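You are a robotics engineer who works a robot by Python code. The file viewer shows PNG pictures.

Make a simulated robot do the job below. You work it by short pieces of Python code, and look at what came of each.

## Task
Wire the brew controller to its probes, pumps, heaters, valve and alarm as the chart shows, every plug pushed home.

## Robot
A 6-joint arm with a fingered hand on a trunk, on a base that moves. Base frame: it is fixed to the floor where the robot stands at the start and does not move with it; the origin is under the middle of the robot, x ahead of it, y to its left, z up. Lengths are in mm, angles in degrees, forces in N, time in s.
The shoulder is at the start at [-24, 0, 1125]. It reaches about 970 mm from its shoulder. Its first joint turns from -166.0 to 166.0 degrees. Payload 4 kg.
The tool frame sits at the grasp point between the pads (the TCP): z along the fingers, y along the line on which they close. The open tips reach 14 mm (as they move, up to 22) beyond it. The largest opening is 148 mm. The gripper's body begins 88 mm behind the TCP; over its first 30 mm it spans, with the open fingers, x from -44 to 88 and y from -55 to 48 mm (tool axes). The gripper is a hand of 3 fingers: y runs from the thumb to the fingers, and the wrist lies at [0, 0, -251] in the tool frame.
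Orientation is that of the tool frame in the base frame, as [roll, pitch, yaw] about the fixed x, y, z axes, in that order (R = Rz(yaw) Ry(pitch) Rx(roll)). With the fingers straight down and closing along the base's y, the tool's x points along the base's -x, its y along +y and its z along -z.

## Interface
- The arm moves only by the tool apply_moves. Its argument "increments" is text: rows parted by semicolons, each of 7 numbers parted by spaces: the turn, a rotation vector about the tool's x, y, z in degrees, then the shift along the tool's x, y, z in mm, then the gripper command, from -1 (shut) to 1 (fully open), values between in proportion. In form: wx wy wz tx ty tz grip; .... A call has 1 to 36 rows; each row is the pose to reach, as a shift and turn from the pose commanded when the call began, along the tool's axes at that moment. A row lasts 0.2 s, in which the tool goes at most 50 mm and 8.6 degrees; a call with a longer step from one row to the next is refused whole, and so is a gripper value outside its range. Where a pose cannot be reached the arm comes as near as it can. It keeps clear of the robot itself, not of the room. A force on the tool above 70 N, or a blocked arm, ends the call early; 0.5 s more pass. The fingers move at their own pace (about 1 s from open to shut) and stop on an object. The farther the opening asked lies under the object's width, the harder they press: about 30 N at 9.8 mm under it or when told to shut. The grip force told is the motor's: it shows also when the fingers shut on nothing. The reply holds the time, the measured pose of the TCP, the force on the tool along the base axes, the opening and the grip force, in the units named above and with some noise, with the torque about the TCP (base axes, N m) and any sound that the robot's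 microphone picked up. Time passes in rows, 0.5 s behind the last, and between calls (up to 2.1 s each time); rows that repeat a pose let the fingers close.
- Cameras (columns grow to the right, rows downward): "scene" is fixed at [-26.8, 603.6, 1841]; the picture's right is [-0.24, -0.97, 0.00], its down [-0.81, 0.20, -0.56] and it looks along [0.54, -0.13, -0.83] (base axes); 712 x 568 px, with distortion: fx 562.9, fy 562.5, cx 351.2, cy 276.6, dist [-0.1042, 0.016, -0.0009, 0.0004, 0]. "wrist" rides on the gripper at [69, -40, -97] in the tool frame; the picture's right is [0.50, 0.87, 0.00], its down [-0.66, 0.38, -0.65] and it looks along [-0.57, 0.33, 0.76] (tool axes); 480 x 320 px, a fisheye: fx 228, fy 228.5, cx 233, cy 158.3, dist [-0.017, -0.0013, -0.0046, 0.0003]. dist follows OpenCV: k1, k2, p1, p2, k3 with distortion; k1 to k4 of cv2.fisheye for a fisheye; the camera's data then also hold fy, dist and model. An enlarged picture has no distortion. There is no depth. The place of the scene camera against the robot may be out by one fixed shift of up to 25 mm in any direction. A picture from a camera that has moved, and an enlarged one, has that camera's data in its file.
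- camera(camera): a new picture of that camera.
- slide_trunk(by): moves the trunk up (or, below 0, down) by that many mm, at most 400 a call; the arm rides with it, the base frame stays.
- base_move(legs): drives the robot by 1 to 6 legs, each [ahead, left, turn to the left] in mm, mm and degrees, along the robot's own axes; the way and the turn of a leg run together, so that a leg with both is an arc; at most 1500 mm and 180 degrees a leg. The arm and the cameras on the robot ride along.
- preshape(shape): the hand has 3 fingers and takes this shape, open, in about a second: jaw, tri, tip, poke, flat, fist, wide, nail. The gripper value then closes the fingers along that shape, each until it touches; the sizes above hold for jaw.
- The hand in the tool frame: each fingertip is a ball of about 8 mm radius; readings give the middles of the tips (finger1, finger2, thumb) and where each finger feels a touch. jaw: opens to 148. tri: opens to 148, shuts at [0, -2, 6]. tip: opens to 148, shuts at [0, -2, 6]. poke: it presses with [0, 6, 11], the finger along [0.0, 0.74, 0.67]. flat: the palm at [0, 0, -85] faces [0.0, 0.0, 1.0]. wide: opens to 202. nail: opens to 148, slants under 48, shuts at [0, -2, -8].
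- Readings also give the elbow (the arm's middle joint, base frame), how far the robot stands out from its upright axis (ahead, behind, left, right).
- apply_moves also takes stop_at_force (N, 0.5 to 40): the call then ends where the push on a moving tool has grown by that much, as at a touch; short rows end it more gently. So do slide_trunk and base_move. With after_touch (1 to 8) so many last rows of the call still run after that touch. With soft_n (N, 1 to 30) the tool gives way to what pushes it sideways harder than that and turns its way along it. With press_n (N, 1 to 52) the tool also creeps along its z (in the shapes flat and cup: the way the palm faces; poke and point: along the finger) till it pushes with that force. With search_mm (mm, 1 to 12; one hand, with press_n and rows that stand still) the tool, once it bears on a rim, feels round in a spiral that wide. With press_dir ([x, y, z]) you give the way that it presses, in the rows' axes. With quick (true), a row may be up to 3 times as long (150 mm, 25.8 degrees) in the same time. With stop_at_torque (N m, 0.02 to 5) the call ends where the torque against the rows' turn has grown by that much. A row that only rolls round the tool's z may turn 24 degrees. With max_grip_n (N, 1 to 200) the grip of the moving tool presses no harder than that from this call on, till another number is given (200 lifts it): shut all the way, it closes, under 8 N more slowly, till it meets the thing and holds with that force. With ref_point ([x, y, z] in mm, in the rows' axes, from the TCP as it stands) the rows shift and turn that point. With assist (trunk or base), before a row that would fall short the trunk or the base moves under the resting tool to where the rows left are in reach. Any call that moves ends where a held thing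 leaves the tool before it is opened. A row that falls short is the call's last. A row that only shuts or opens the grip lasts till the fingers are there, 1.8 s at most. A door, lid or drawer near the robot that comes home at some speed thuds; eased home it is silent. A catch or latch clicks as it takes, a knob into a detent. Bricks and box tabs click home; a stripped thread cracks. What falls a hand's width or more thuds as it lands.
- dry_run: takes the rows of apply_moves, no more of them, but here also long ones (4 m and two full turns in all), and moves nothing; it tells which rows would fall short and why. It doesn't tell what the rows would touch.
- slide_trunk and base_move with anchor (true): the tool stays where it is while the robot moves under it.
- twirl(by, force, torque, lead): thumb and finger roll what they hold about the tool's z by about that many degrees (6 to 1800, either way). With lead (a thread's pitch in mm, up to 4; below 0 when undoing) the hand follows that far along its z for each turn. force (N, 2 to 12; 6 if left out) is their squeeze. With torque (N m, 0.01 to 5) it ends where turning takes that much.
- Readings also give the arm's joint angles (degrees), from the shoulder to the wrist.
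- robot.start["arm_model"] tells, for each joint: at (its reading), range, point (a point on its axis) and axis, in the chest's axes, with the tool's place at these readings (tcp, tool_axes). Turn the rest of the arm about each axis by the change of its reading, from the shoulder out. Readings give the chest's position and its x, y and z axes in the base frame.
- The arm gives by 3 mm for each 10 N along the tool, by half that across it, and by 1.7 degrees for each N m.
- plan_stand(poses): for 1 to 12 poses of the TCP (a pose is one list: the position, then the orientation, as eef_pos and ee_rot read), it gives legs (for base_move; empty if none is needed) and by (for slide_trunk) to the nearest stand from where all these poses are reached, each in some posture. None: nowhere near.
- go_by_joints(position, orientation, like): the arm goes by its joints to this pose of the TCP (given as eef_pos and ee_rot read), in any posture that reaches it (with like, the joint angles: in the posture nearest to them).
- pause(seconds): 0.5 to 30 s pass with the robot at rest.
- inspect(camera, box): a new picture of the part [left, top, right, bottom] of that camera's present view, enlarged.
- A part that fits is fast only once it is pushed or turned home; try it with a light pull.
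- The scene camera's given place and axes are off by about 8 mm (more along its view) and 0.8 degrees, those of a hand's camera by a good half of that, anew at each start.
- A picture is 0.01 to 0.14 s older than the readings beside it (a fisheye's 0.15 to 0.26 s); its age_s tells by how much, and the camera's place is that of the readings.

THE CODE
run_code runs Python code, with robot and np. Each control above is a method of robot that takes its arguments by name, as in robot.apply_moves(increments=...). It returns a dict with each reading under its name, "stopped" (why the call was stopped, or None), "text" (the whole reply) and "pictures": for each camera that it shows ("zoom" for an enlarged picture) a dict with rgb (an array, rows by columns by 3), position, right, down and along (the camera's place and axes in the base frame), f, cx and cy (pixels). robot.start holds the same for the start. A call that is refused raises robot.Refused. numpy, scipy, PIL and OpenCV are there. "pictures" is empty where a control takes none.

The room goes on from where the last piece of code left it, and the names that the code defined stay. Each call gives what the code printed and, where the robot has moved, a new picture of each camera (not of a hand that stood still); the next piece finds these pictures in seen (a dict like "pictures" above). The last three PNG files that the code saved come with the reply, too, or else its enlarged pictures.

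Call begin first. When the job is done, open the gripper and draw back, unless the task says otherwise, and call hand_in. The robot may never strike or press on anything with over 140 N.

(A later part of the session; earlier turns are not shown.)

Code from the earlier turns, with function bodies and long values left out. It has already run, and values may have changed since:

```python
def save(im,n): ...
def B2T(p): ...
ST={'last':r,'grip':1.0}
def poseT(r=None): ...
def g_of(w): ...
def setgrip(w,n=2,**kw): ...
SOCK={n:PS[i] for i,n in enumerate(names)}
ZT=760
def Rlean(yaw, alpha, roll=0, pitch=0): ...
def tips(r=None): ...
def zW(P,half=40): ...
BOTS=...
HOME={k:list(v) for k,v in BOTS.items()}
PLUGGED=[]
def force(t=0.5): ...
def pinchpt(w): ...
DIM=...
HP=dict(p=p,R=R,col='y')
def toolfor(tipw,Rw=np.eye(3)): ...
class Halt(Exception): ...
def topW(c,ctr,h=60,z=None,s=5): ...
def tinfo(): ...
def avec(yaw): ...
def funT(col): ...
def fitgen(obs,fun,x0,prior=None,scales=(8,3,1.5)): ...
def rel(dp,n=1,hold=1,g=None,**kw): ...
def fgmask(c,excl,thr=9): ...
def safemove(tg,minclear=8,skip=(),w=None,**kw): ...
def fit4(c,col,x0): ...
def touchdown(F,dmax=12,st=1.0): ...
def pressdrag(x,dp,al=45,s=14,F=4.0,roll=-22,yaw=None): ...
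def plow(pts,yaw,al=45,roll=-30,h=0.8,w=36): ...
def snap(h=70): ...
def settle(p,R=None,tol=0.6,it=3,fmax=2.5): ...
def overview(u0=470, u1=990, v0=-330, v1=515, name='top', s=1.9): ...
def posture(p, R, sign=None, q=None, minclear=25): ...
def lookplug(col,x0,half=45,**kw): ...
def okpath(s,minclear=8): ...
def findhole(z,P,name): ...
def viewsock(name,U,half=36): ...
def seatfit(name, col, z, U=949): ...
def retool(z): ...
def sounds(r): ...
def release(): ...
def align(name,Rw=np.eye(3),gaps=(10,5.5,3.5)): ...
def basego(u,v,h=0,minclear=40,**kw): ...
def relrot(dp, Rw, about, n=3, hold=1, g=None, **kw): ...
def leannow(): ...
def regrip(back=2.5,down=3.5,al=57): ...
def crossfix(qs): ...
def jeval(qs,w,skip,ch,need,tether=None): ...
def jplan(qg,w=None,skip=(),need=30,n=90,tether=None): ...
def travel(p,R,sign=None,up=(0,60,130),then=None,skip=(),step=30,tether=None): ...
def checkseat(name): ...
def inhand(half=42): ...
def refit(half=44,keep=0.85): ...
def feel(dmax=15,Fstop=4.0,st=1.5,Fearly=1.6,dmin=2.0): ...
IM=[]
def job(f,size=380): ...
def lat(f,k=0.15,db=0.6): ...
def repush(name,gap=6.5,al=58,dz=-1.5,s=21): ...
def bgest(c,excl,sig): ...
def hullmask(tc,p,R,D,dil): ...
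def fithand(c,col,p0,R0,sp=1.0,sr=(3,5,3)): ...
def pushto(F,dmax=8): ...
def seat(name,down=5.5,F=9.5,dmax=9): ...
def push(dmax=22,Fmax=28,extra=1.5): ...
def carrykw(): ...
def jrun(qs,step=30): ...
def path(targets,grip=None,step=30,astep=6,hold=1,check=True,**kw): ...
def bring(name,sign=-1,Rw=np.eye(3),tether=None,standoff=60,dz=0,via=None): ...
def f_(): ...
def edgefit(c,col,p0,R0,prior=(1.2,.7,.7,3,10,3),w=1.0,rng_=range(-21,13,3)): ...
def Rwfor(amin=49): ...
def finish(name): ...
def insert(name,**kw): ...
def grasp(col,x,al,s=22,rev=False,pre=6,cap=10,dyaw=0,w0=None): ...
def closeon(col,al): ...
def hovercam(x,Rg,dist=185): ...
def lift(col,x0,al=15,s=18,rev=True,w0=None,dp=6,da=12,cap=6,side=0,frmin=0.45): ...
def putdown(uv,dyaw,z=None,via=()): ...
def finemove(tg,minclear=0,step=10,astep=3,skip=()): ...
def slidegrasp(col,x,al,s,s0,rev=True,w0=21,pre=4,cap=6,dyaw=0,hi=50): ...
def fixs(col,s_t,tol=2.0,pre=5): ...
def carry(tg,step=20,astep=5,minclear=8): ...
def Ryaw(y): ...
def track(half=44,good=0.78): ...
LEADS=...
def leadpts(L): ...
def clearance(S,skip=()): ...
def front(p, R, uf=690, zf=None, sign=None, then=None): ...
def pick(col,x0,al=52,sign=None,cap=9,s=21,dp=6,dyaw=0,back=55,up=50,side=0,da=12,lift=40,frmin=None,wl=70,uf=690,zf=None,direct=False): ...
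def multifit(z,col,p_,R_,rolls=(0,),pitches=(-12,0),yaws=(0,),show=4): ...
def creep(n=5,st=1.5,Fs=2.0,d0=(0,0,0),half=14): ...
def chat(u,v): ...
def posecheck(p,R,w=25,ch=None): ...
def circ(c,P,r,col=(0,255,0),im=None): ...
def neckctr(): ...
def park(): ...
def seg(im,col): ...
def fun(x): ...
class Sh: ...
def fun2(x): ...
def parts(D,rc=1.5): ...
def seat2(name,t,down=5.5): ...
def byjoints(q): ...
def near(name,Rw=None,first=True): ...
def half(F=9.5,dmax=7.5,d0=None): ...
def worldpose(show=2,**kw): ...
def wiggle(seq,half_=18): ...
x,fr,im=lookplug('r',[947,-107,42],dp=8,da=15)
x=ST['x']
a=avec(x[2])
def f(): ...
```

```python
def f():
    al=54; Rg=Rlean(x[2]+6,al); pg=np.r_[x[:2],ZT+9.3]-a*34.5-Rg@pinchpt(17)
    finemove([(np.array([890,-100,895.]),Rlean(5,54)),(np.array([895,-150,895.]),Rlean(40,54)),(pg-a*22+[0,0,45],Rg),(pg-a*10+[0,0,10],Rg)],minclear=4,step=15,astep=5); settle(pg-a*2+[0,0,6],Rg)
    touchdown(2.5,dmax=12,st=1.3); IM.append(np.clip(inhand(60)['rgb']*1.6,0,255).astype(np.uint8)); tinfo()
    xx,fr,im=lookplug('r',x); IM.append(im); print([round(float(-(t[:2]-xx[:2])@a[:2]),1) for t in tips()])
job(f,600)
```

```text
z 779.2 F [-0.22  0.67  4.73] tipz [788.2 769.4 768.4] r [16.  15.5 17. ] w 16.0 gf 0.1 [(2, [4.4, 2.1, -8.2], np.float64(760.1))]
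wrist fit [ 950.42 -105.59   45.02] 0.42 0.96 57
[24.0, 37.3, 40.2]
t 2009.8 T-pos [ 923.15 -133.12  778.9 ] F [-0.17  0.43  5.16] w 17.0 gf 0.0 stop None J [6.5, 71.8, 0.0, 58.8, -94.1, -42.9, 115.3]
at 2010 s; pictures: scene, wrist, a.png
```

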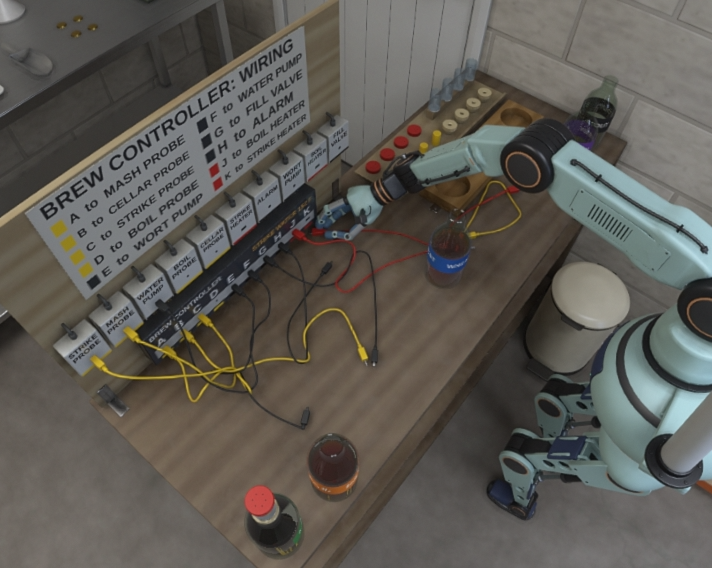

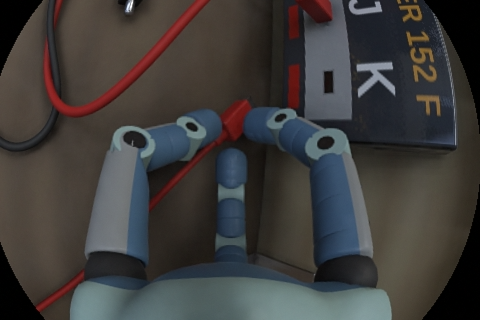

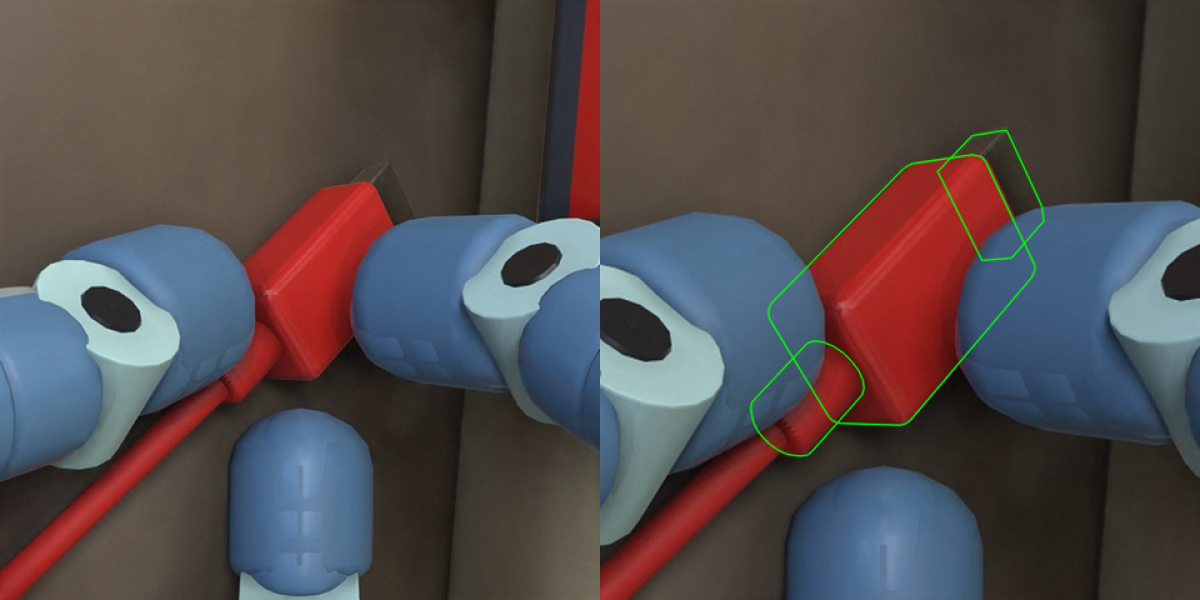

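```python
def f():
    a=avec(45); rel([0,0,1.5],hold=1); rel(a*2.5,hold=1); touchdown(3,dmax=5)
    for w,dz in ((12,-0.6),(8,-0.6)):
        try: rel([0,0,dz],g=g_of(w),hold=3)
        except Halt as e: print(e)
    try: rel([0,0,-0.3],g=-1,hold=4)
    except Halt as e: print(e)
    tinfo(); rel([0,0,3],hold=1,max_grip_n=10); IM.append(np.clip(inhand(60)['rgb']*1.6,0,255).astype(np.uint8))
    p,R=poseT(); finemove([(p+[-22,-24,1],R),(p+[-42,-55,1],R)],minclear=-1,step=8); tinfo(); IM.append(np.clip(inhand(60)['rgb']*1.6,0,255).astype(np.uint8))
job(f,600)
```

```text
z 776.2 F [-0.32  0.23  2.1 ] tipz [780.5 770.4 768.8] r [ 6.9 10.3 10.2] w 8.4 gf 4.8 [(1, [-2.3, 4.7, -1.9], np.float64(768.5)), (2, [4.7, -1.8, -2.1], np.float64(766.8))]
HALT stopped in row 8: the held thing left the tool; the commanded pose is now the measured one
t 2018.7 T-pos [ 901.8 -159.6  779.5] F [ 0.22 -0.04  0.8 ] w 0.2 gf 9.6 stop stopped in row 8: the held thing left the tool; the commanded pose is now the measured one J [9.1, 69.0, 0.0, 65.5, -91.7, -44.7, 109.4]
at 2019 s; pictures: scene, wrist, a.png
```

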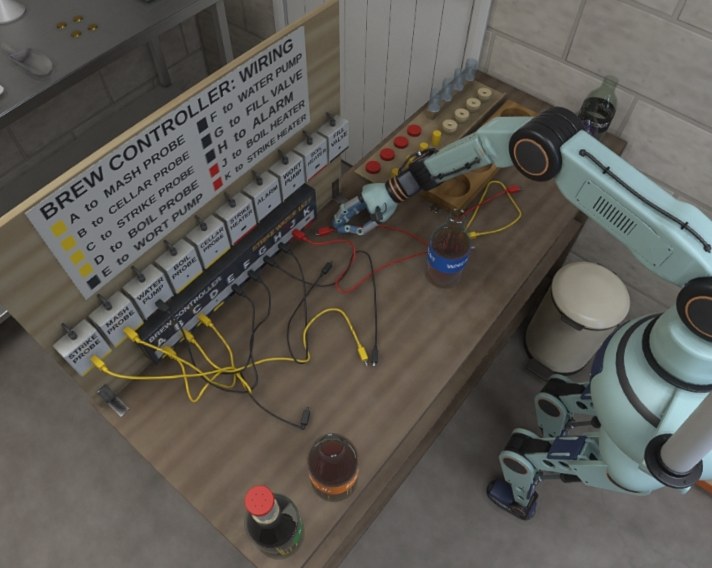

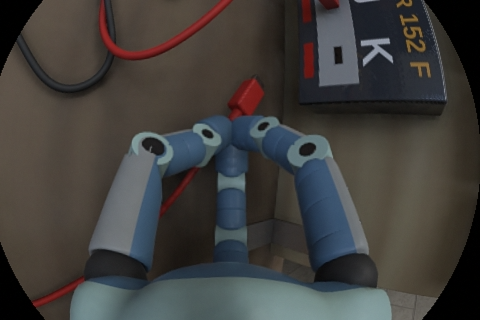

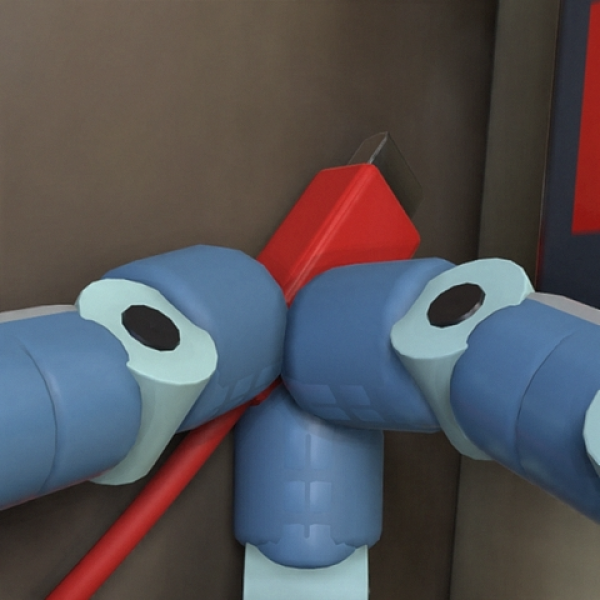

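```python
rel([-5,-5,30],n=3,hold=1); setgrip(60); x,fr,im=lookplug('r',[940,-120,42],dp=12,da=15); ST['x']=x; a=avec(x[2])
for al,s,dy in ((52,22,0),(54,22,6),(54,23,10)):
    Rg=Rlean(x[2]+dy,al); pg=np.r_[x[:2],ZT+9.3]-a*s-Rg@pinchpt(28); print(al,s,dy,posecheck(pg,Rg,w=28)[:1],posecheck(pg+[0,0,25],Rg,w=28)[0][1])
save(im,'a')
```

```text
wrist fit [ 935.54 -113.76   54.99] 0.4 1.0 106
52 22 0 [([7, 74, 0, 53, -104, -46, 122], {'board': 39, 'ctrl': 6})] {'board': 39, 'ctrl': 6}
54 22 6 [([8, 78, 0, 43, -109, -54, 124], {'board': 38, 'ctrl': 8})] {'board': 38, 'ctrl': 8}
54 23 10 [([8, 82, 0, 35, -113, -59, 128], {'board': 34, 'ctrl': 10})] {'board': 34, 'ctrl': 10}
at 2021 s; pictures: scene, wrist, a.png
```

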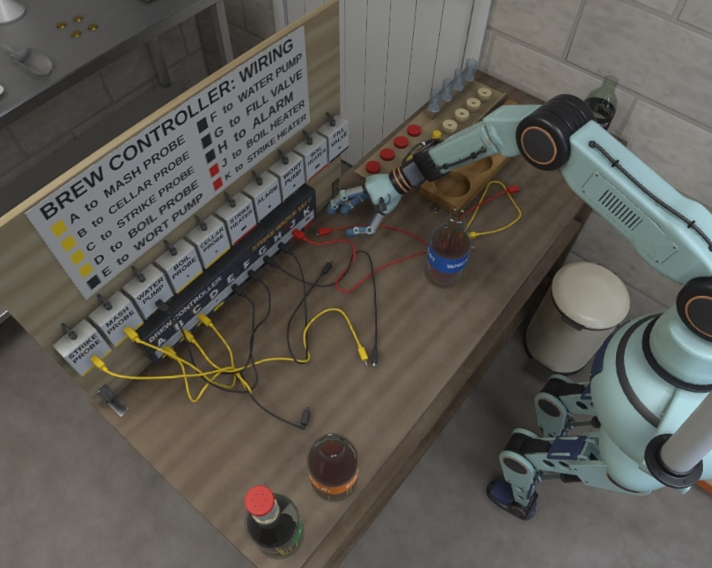

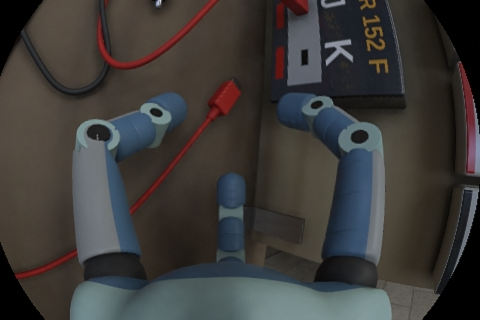

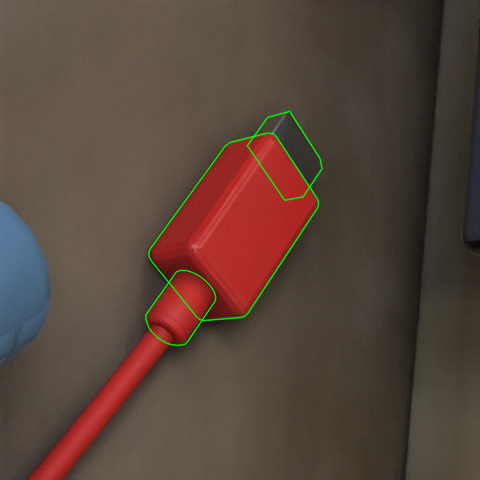

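```python
def afterpick(col,al,s,dyaw=0):
    Rl=Rlean(dyaw*0.5,al); HP.update(col=col,R=Rl.T,p=pinchpt(12+(DIM[col]['W']-13)/0.866)+Rl.T@np.array([s-1,-1.5,-3.5]),fr=0); HP['p0'],HP['R0']=HP['p'],HP['R']
    IM.append(refit()); tinfo()
    if HP['fr']<0.5 or ST['last']['grip_width']<8: raise Halt('poor hand fit')
def f():
    grasp('r',x,53,s=22,cap=6,dyaw=3); rel([-3,-3,10],n=3,hold=0); rel([-20,-12,25],n=4,hold=3,max_grip_n=12); afterpick('r',53,22,3)
    pp,Rt=toolfor(SOCK['K']-[50,3,-12])
    safemove([(np.array([890,-125,885.]),Ryaw(40)),(np.array([885,-95,885.]),Ryaw(0)),(pp,Rt)],step=18,astep=7,minclear=6); near('K'); tinfo()
job(f,480)
```

```text
z 781.9 F [-0.72  0.19  7.52] tipz [796.3 769.9 769.2] r [22.5 21.3 21.1] w 28.4 gf 0.1 [(2, [2.7, 3.3, -9.4], np.float64(759.7))]
   z 777.5 F [-0.02  0.72  4.55] tipz [779.2 768.3 768.4] r [ 5.1 16.8 15.1] w 15.2 gf 6.4 [(0, [2.4, 3.4, -7.3], np.float64(771.9)), (1, [-5.5, 2.2, 0.6], np.float64(769.0)), (2, [5.8, -2.5, -0.8], np.float64(767.5))]
hand fit [-1.3 -0.7  1.1  3.4  7.7 -0.1] 1.03 0.93 41 fingers [[-17.8, 3.5, 13.0], [-20.5, -12.5, 4.6], [-21.5, 15.8, 3.2]] tip px [-19.  12.] taken
   z 812.2 F [ 0.09 -0.13  0.05] tipz [812.6 803.8 804.1] r [ 2.6 16.5 15. ] w 14.5 gf 8.6 [(0, [1.6, 0.5, -7.8], np.float64(804.8)), (1, [-4.2, 3.2, -0.8], np.float64(803.0)), (2, [4.6, -3.9, -0.0], np.float64(804.1))]
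HALT refused q [-14.  52.   0. 100.  21. -41.  45.] err 0.0 jump 13 marg 47 clear {'wheat': -4, 'ctrl': 34, 'pJ': 39}
t 2042.1 T-pos [ 901.78 -144.9   812.2 ] F [ 0.09 -0.13  0.05] w 14.5 gf 8.6 stop None J [8.8, 67.7, 0.0, 60.3, -104.4, -49.9, 117.9]
at 2042 s; pictures: scene, wrist, a.png
```

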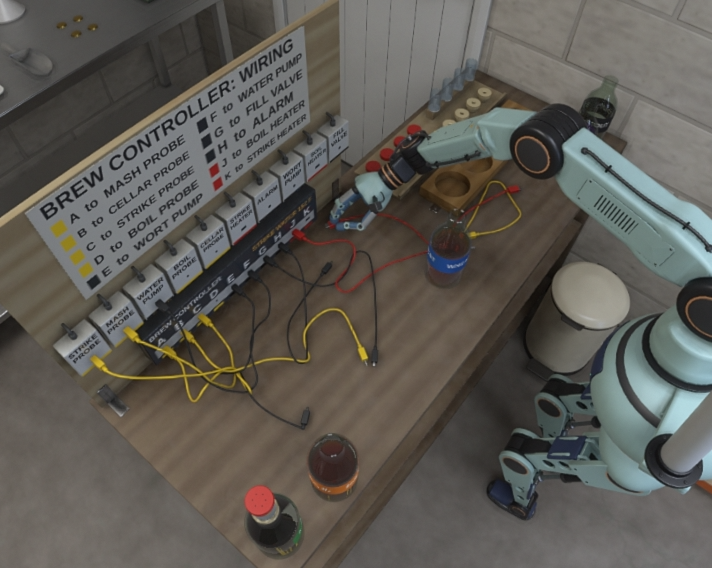

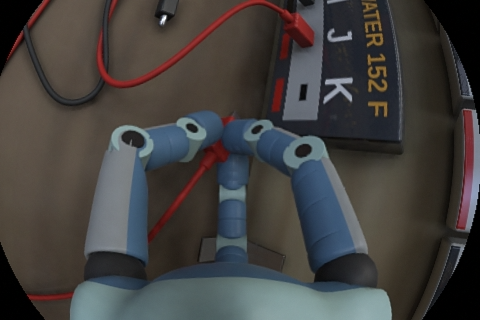

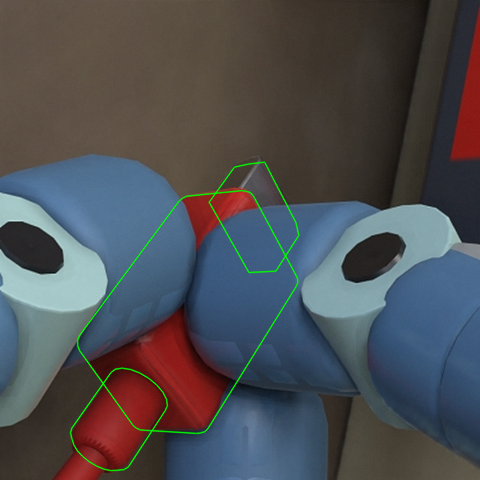

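```python
def lower(dmax=45):
    p,R=poseT(); t=tips(); d=t[1:,2].min()-(ZT+9.3+7); rel([0,0,-d],n=3,hold=2); touchdown(1.5,dmax=14,st=1.5)
    dw=max(ST['last']['grip_width'],DIM[HP['col']]['W']+2); setgrip(dw+6,3); setgrip(dw+14,2); rel([0,0,30],n=3)
def f():
    rel([-8,-10,0],n=2); lower(); setgrip(60); a=avec(55); rel(-a*20+[0,0,10],n=2)
    x,fr,im=lookplug('r',[905,-140,55],dp=14,da=20); IM.append(im); ST['x']=x
    if fr<0.7: raise Halt('poor fit')
    grasp('r',x,51,s=22,cap=6); rel([0,0,10],n=3,hold=0); rel([0,0,25],n=4,hold=3,max_grip_n=11); afterpick('r',51,22)
job(f,480)
```

```text
wrist fit [ 903.21 -135.17   73.4 ] 0.33 1.0 110
   z 780.9 F [-0.53  0.74  7.83] tipz [793.8 768.  768.9] r [21.7 21.9 21.1] w 27.8 gf 0.0 [(2, [1.9, 4.4, -9.7], np.float64(759.2))]
   z 777.3 F [-2.1  -0.22  4.81] tipz [782.6 768.6 767.8] r [ 8.  15.7 14.7] w 19.1 gf 5.9 [(1, [-5.4, 0.9, -0.1], np.float64(768.5)), (2, [3.7, 0.6, -2.9], np.float64(764.9))]
hand fit [ 1.2 -0.4  0.7 -0.3 -0.3  0.2] 0.77 0.98 49 fingers [[-13.6, 1.2, 18.0], [-23.0, -13.6, 4.0], [-23.0, 15.9, 3.1]] tip px [10. -5.] taken
   z 811.7 F [ 0.2  -0.3  -0.13] tipz [817.1 803.1 802. ] r [ 9.3 17.1 16.3] w 17.9 gf 5.1 [(1, [-7.0, 1.8, -0.6], np.float64(802.5)), (2, [6.5, -2.0, -0.2], np.float64(801.9))]
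t 2073.4 T-pos [ 899.16 -154.96  811.7 ] F [ 0.2  -0.3  -0.13] w 17.9 gf 5.1 stop None J [10.5, 78.5, 0.0, 35.1, -121.2, -67.3, 127.6]
at 2073 s; pictures: scene, wrist, a.png
```

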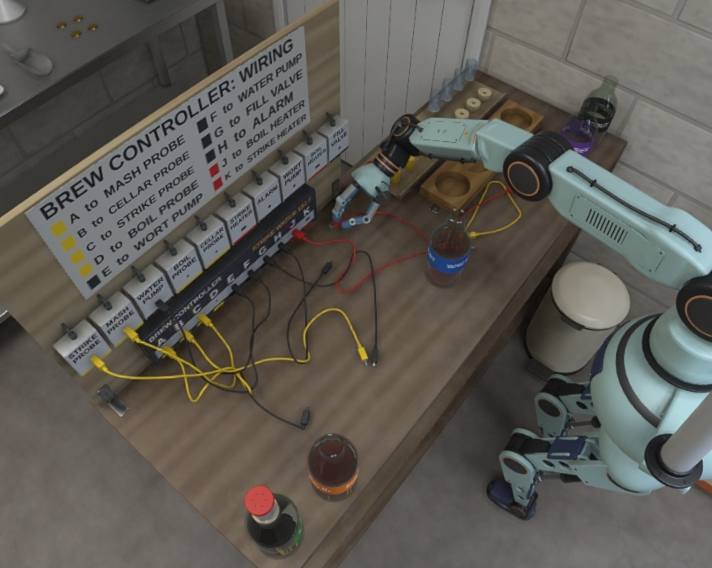

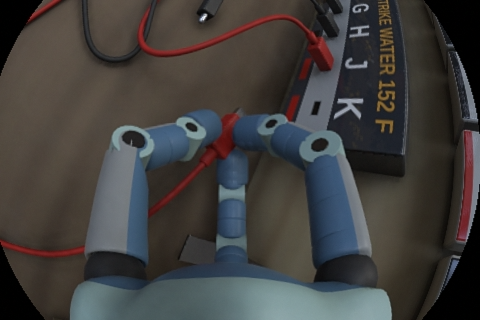

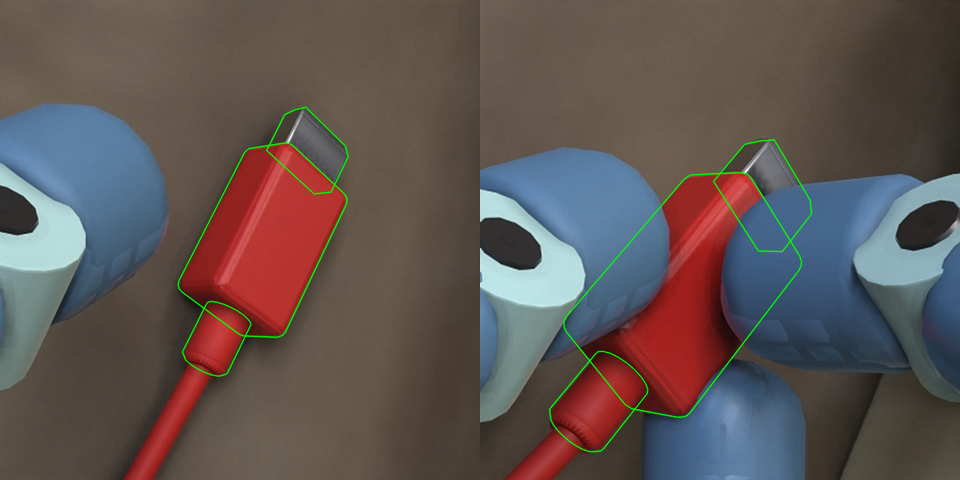

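```python
def push(dmax=22,Fmax=26,extra=1.5,fz0=3.0):
    tot=0; f=force(); snap_=False; left=None; log=[]; up=0
    try:
        while tot<dmax:
            st=3 if f[0]>-10 else 2
            if left is not None: st=left
            dz=min(4.5-up,max(0,0.22*(f[2]-fz0))); up+=dz
            r=rel(np.array([st,0,dz])+lat(f),hold=3); tot+=st; f=B2T(r['mean force']); log.append((tot,round(f[0],1),round(f[1],1),round(f[2],1),r.get('heard','')))
            if left is not None: break
            if 'snap' in str(r.get('heard','')) or 'click' in str(r.get('heard','')): snap_=True; left=extra
            if f[0]<-Fmax or f[2]>9: break
    finally: print('   push',' | '.join('%g: %g %g %g %s'%l for l in log))
    return snap_
def f():
    pp,Rt=toolfor(SOCK['K']-[45,3,-8])
    safemove([(np.array([885,-135,900.]),Ryaw(55)),(np.array([890,-90,905.]),Ryaw(0)),(pp,Rt)],step=18,astep=7,minclear=6); near('K'); tinfo()
job(f,480)
```

```text
track [ 0.7 -0.2  0.3  0.1 -3.7  1.7] 0.4 0.81 taken lean 47
lean in hand 47, nose up 2
J [-12.4  54.    0.   85.5  37.3 -18.9  32.8]
track [-0.  -0.1 -0.1 -0.7 -1.1  1. ] 0.82 0.86 taken lean 46
hole [949.   -97.54 826.62] size [13.88  5.88] tip [936.42 -95.97 827.37] tip-hole [-12.58   1.57   0.75]
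hole [949.   -96.46 826.79] size [13.88  6.  ] tip [942.65 -96.4  827.27] tip-hole [-6.35  0.05  0.48]
hole [949.   -98.52 825.45] size [16.12  7.75] tip [944.06 -97.85 826.67] tip-hole [-4.94  0.67  1.22]
   z 837.7 F [-0.01 -0.15 -0.23] tipz [843.3 829.  828.7] r [ 9.1 17.1 15.1] w 17.4 gf 5.3 [(1, [-0.3, 6.4, -0.2], np.float64(828.8)), (2, [-0.0, -5.8, 0.4], np.float64(829.2))]
t 2083.6 T-pos [912.74 -96.22 837.7 ] F [-0.01 -0.15 -0.23] w 17.4 gf 5.3 stop None J [-12.2, 54.8, 0.0, 83.6, 39.8, -18.2, 30.4]
at 2084 s; pictures: scene, wrist, a.png
```

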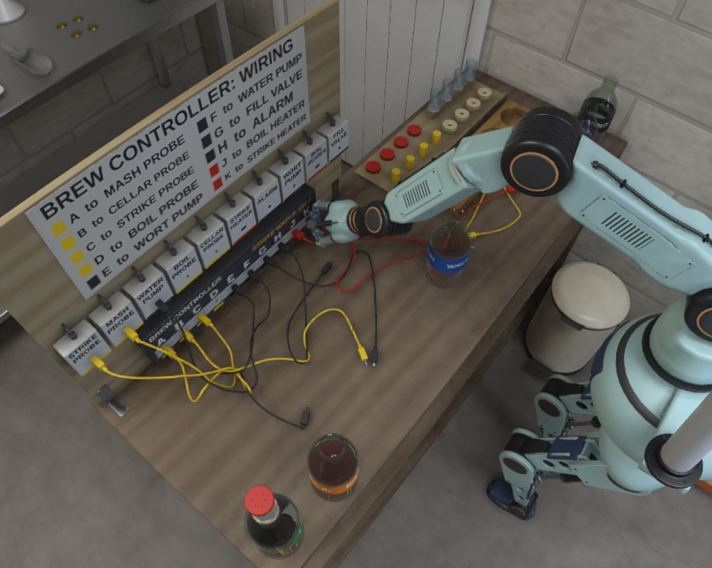

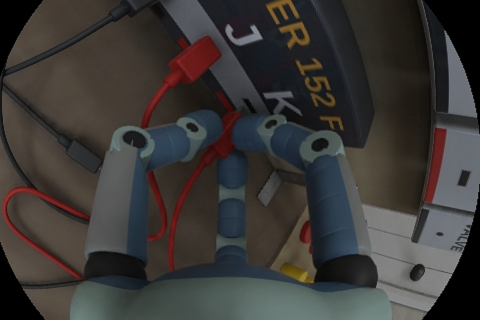

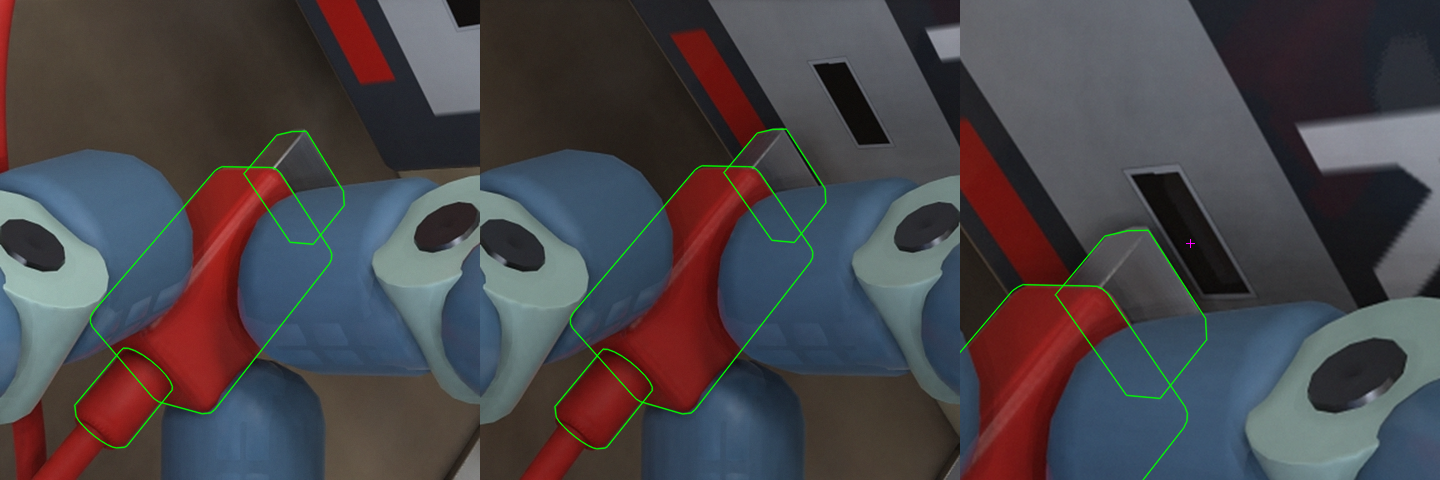

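```python
job(lambda: creep(6,d0=(0,0.7,0.7),Fs=2.5,half=18),390)
```

```text
[945.2 -97.8 826.9] [0.4 0.1 0. ]
   [947.5 -96.7 825.9] [-0.8  0.6  0.4]
   [948.5 -96.  827.6] [-2.3  0.7  0.1]
   [949.7 -95.9 826.6] [-3.4  1.1  0.7]
t 2087.9 T-pos [918.39 -94.23 837.6 ] F [-3.46  0.65  0.29] w 16.8 gf 11.0 stop None J [-12.2, 55.4, 0.0, 82.0, 41.9, -17.4, 28.2]
at 2088 s; pictures: scene, wrist, a.png
```

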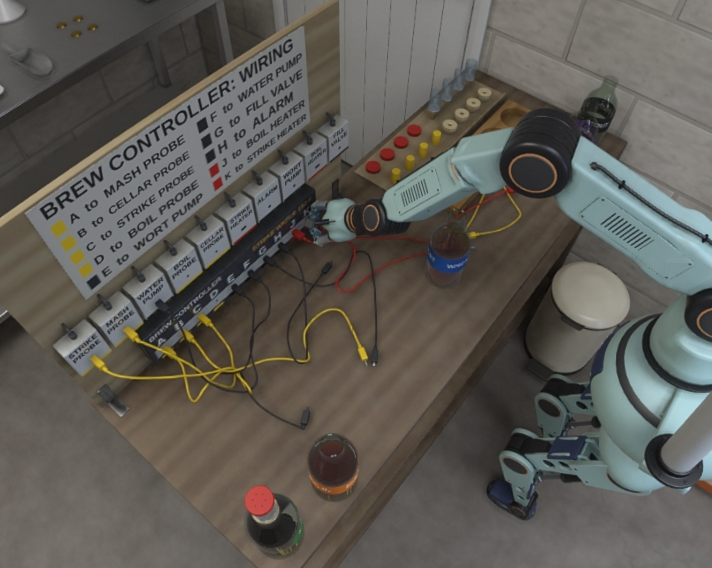

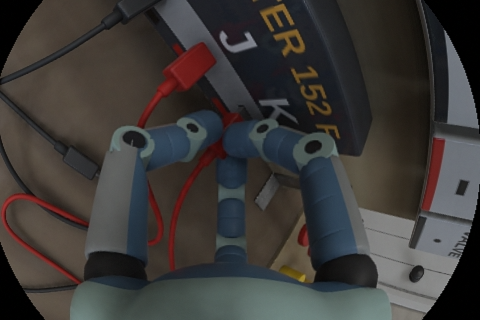

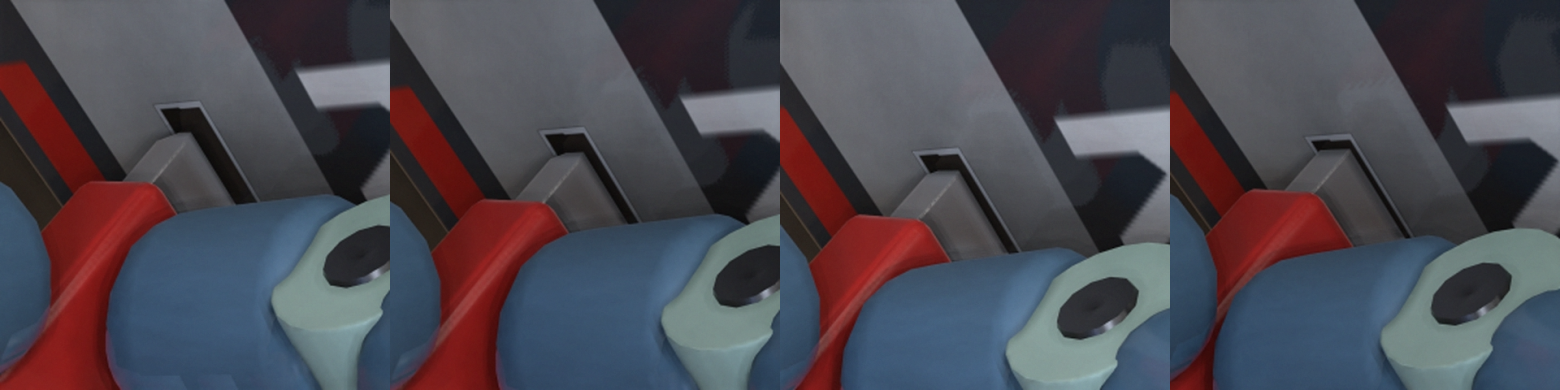

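```python
def f():
    wiggle([[0.8,1.0,0.7],[1.3,0.3,0.2]]); wiggle([[1.2,0.7,0],[0.8,-1.2,0]]); wiggle([[1.0,0.8,0.3],[0.5,-0.5,0]]); tinfo(); IM.append(np.clip(inhand(45)['rgb']*1.6,0,255).astype(np.uint8))
job(f,480)
```

```text
[0.8, 1.0, 0.7] [-3.9  0.2  0.6] 
   [1.3, 0.3, 0.2] [-4.6 -0.2  0.5] 
   [1.2, 0.7, 0] [-5.7 -0.6  0.4] 
   [0.8, -1.2, 0] [-6.9 -0.1  0.5] 
   [1.0, 0.8, 0.3] [-7.8 -0.1  0.8] 
   [0.5, -0.5, 0] [-8.1 -0.4  1. ] 
   z 838.7 F [-8.09 -0.36  1.05] tipz [840.8 829.8 829.7] r [ 3.6 14.8 15.1] w 17.1 gf 11.0 [(0, [4.9, 5.4, -7.5], np.float64(833.2)), (1, [-1.4, 4.6, -0.4], np.float64(829.4)), (2, [-1.4, -5.8, -0.2], np.float64(829.5))]
t 2093.5 T-pos [921.92 -93.39 838.7 ] F [-8.09 -0.36  1.05] w 17.1 gf 11.0 stop None J [-12.3, 55.7, 0.0, 80.9, 44.3, -16.6, 25.8]
at 2094 s; pictures: scene, wrist, a.png
```

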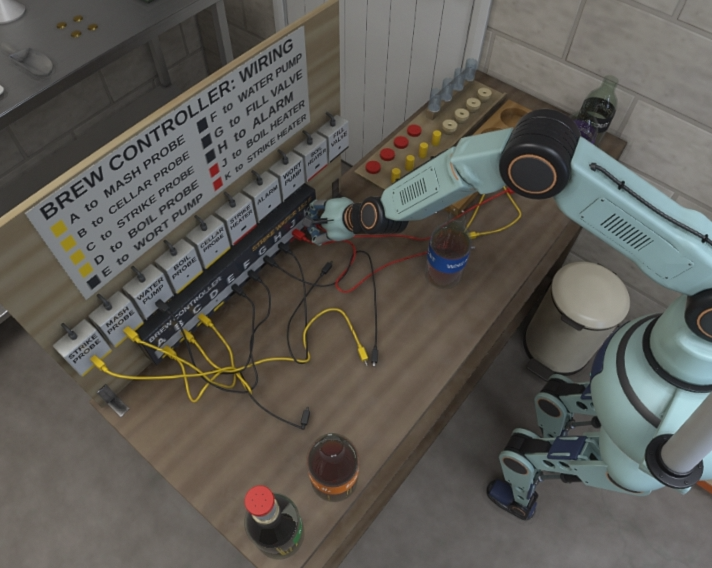

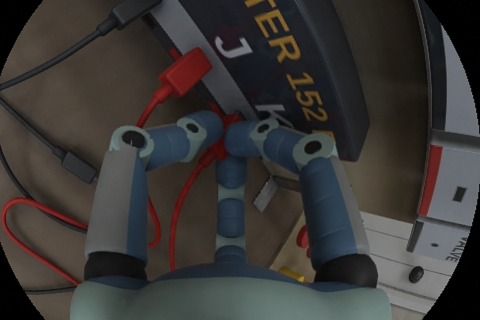

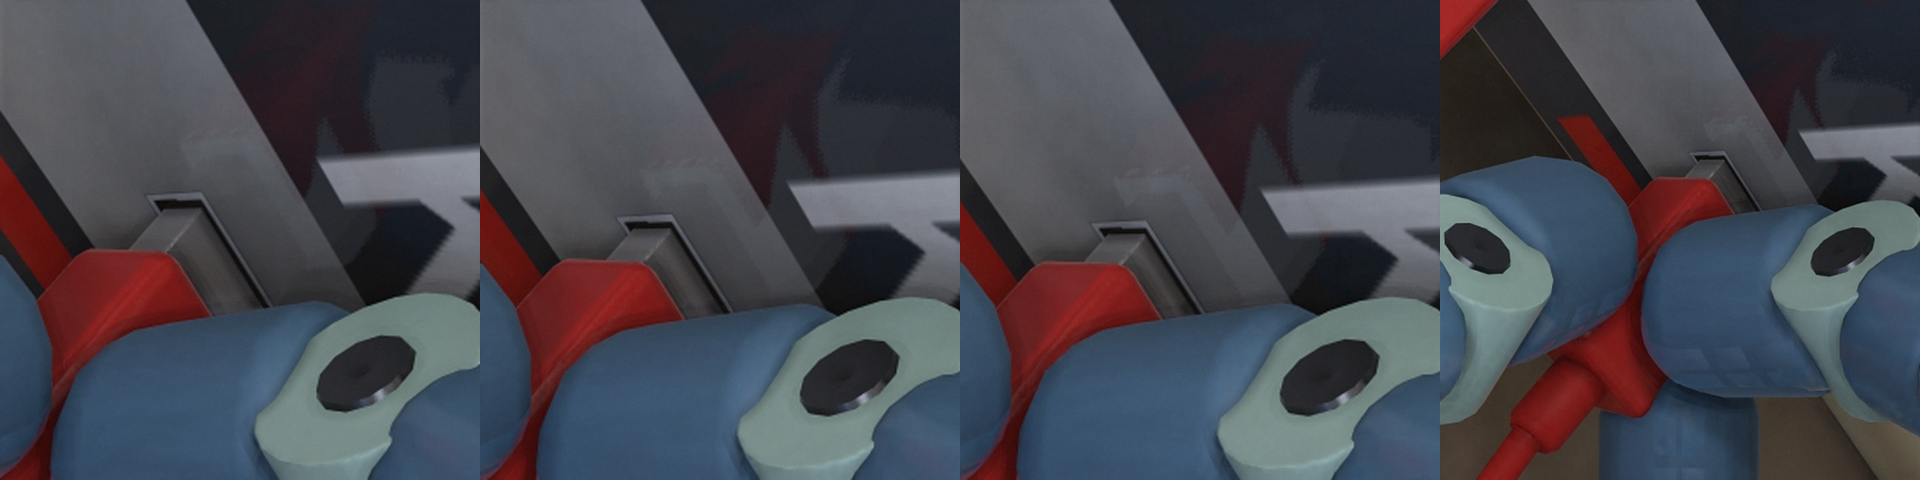

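```python
job(lambda: seat2('K',5,down=4),480)
```

```text
z 836.6 F [-1.23 -0.1   2.16] tipz [841.9 830.2 828.4] r [ 7.4 15.4 13.4] w 18.1 gf 29.7 [(0, [5.3, -3.7, -6.8], np.float64(835.1)), (1, [0.4, 4.6, 0.1], np.float64(830.3)), (2, [-0.5, -5.3, 0.9], np.float64(829.3))]
   push 3: -5.9 -0.1 4.7  | 6: -10 0.4 5.1  | 8: -9.3 -0.2 4.3  | 11: -11 -0.1 3.5 snap | 12.5: -13.7 0.7 3.6 
t 2112.1 T-pos [870.9  -92.46 882.5 ] F [-0.43  0.26 -0.01] w 29.1 gf 0.0 stop None J [-14.0, 47.3, 0.0, 99.3, 26.5, -33.2, 45.4]
at 2112 s; pictures: scene, wrist, a.png
```

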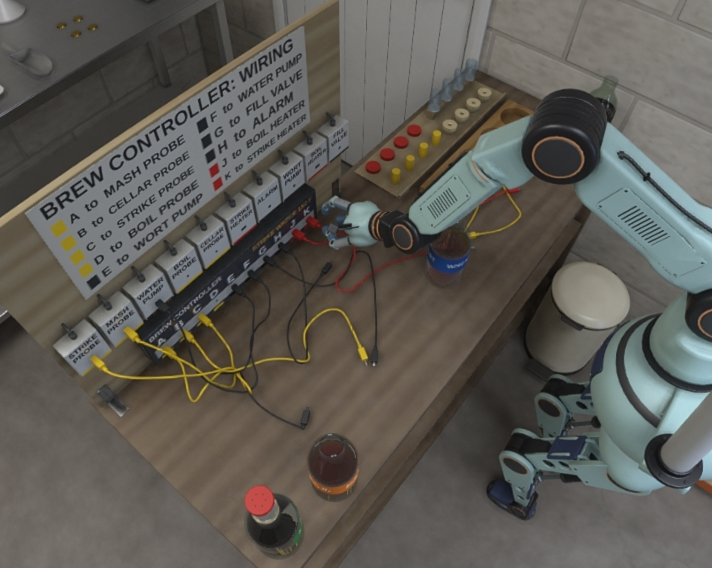

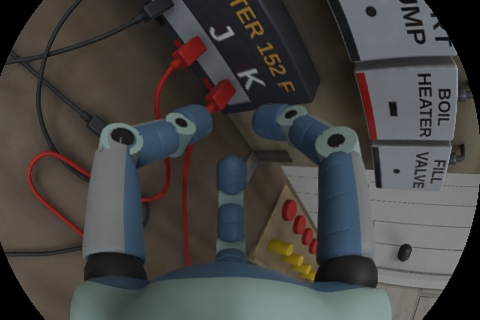

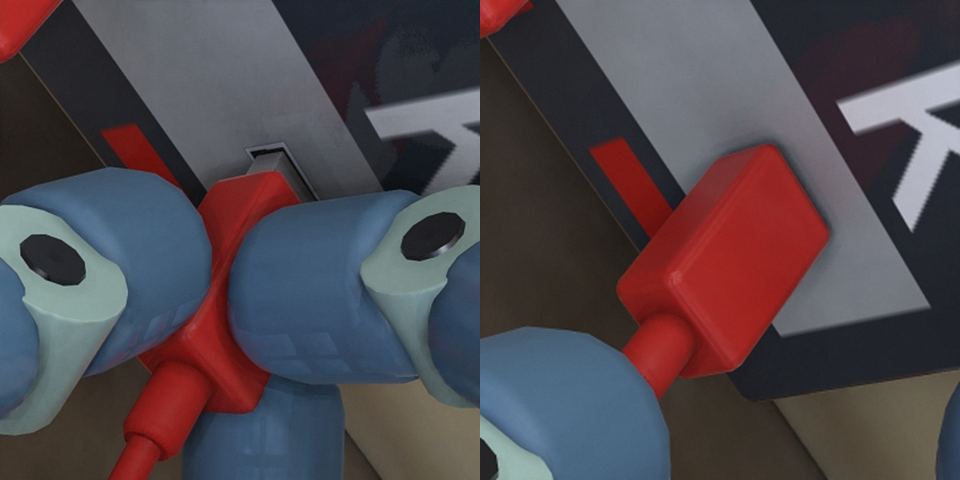

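```python
import inspect as _insp, types
out=[]
for k,v in list(globals().items()):
    if isinstance(v,types.FunctionType):
        try: out.append(k+str(_insp.signature(v)))
        except Exception as e: out.append(k)
print('\n'.join(out))
print(LEADS); print(BOTS); print(HOME); print(PLUGGED); print(list(ST.keys()))
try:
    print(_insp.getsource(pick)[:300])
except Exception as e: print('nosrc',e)
```

```text
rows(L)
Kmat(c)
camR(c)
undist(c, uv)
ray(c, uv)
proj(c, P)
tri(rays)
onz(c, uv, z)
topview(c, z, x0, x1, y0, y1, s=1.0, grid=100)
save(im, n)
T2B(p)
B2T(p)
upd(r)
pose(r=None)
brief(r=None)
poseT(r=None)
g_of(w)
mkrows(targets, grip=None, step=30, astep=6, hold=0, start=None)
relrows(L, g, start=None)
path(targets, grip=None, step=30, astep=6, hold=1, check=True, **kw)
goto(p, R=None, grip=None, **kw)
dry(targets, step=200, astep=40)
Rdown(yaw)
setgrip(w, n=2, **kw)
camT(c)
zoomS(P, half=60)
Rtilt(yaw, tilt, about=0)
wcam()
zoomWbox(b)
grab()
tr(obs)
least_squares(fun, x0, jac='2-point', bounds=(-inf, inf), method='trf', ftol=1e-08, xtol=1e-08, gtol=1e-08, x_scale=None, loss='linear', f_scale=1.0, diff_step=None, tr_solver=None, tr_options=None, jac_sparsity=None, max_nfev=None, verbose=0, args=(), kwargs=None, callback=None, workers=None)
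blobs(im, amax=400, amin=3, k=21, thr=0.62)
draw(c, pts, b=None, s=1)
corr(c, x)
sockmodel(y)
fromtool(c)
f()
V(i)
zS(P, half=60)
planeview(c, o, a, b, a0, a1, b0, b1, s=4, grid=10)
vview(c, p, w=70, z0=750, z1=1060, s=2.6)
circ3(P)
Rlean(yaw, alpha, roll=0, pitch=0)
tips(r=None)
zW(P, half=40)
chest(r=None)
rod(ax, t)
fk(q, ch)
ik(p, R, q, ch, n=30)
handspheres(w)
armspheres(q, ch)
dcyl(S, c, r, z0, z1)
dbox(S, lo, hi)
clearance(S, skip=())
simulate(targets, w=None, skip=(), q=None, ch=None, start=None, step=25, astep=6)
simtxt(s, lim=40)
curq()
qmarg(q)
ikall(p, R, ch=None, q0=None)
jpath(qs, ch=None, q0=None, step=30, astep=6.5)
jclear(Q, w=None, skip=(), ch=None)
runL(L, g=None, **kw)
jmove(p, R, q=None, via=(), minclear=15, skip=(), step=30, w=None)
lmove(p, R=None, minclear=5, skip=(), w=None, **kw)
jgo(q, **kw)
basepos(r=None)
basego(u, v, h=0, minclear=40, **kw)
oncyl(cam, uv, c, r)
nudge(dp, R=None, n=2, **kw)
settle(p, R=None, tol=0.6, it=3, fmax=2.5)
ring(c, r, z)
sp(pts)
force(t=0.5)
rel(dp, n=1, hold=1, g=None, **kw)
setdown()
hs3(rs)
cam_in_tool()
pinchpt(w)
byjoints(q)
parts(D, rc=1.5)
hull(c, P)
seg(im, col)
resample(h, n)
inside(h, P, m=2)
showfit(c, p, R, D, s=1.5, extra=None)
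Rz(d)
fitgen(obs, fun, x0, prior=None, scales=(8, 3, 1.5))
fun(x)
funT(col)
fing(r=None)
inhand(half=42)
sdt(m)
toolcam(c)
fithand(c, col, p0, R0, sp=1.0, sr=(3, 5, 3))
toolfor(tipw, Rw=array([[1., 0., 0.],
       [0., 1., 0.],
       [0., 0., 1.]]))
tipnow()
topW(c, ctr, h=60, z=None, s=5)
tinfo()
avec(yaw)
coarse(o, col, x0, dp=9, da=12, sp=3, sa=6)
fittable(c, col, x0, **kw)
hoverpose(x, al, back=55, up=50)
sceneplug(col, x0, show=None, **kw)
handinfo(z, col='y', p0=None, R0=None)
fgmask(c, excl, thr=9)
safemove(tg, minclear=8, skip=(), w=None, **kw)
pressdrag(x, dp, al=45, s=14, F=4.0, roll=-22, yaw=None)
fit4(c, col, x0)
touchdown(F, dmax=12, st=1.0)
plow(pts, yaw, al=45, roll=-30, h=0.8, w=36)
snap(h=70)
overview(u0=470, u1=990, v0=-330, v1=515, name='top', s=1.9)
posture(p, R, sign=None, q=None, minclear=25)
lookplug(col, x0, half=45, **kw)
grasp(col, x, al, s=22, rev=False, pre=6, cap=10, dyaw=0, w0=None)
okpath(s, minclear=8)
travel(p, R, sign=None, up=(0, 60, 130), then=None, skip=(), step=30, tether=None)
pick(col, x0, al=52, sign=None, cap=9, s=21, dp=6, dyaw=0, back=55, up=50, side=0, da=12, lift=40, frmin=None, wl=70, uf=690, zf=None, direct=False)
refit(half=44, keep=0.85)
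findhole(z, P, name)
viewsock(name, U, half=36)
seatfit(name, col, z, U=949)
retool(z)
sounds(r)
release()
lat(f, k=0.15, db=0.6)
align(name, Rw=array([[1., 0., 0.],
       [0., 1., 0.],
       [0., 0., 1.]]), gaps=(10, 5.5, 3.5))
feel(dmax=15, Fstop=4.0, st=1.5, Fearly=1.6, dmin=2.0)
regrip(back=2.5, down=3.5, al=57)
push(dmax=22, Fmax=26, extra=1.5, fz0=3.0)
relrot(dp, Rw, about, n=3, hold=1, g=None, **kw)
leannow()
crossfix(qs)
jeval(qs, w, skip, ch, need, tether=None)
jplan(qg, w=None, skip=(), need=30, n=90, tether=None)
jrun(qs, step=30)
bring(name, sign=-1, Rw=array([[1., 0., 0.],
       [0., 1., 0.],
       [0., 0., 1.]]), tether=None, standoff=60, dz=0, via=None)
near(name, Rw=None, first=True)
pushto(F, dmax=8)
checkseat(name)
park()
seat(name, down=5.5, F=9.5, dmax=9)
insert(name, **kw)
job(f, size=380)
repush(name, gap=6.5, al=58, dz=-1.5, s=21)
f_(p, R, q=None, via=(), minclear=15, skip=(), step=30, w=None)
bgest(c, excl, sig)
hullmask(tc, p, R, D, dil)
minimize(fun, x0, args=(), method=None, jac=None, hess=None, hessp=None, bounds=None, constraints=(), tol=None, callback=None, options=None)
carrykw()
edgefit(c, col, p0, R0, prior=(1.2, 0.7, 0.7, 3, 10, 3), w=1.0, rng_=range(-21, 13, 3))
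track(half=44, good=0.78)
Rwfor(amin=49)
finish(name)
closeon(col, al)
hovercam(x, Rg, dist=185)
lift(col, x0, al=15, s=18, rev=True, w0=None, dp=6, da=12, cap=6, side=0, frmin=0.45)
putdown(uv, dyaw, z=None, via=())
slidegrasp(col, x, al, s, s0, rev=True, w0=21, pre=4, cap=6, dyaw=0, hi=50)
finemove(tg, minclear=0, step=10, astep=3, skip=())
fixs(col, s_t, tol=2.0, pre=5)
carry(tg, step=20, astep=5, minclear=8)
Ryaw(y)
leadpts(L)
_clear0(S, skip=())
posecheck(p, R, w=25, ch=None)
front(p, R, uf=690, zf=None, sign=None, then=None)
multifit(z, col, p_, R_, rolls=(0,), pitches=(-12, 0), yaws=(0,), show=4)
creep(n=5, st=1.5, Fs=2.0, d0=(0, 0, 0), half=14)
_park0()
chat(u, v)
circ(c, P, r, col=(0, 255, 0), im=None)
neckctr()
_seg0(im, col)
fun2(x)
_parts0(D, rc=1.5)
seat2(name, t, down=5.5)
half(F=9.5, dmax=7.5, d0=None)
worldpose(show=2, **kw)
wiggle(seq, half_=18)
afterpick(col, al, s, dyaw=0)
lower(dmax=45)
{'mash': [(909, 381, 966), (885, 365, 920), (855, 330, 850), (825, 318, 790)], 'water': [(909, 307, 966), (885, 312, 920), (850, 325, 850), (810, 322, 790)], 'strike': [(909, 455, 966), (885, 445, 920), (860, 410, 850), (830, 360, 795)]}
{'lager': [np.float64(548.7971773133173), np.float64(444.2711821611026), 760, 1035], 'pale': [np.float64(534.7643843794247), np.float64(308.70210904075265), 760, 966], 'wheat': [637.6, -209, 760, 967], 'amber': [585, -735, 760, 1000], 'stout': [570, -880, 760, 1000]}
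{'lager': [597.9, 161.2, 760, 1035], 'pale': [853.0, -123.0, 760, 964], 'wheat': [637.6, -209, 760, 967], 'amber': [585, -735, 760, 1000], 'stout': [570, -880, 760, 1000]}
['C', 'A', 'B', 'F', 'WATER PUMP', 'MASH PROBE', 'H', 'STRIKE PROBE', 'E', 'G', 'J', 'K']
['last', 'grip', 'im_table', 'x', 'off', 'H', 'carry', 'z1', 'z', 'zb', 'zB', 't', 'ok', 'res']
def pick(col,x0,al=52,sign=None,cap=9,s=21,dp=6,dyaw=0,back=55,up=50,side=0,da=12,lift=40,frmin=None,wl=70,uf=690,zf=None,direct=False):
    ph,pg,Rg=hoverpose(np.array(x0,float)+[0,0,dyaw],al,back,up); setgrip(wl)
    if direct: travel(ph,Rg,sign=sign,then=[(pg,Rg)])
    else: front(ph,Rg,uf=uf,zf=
at 2112 s; pictures: none, as the robot has not moved
```

```python
def f():
    safemove([(np.array([730,-100,960.]),poseT()[1])],step=25,minclear=0)
    park()
job(f)
overview(470,990,-330,515,'top',1.7)
overview(470,990,-760,-100,'top2',1.7)
```

```text
t 2119.4 T-pos [ 640.61 -646.44 1166.6 ] F [ 0.27 -0.96  0.5 ] w 29.2 gf 0.0 stop None J [53.5, 12.1, 0.0, 112.3, -71.2, -29.8, 120.4]
at 2119 s; pictures: scene, wrist, top.png, top2.png
```

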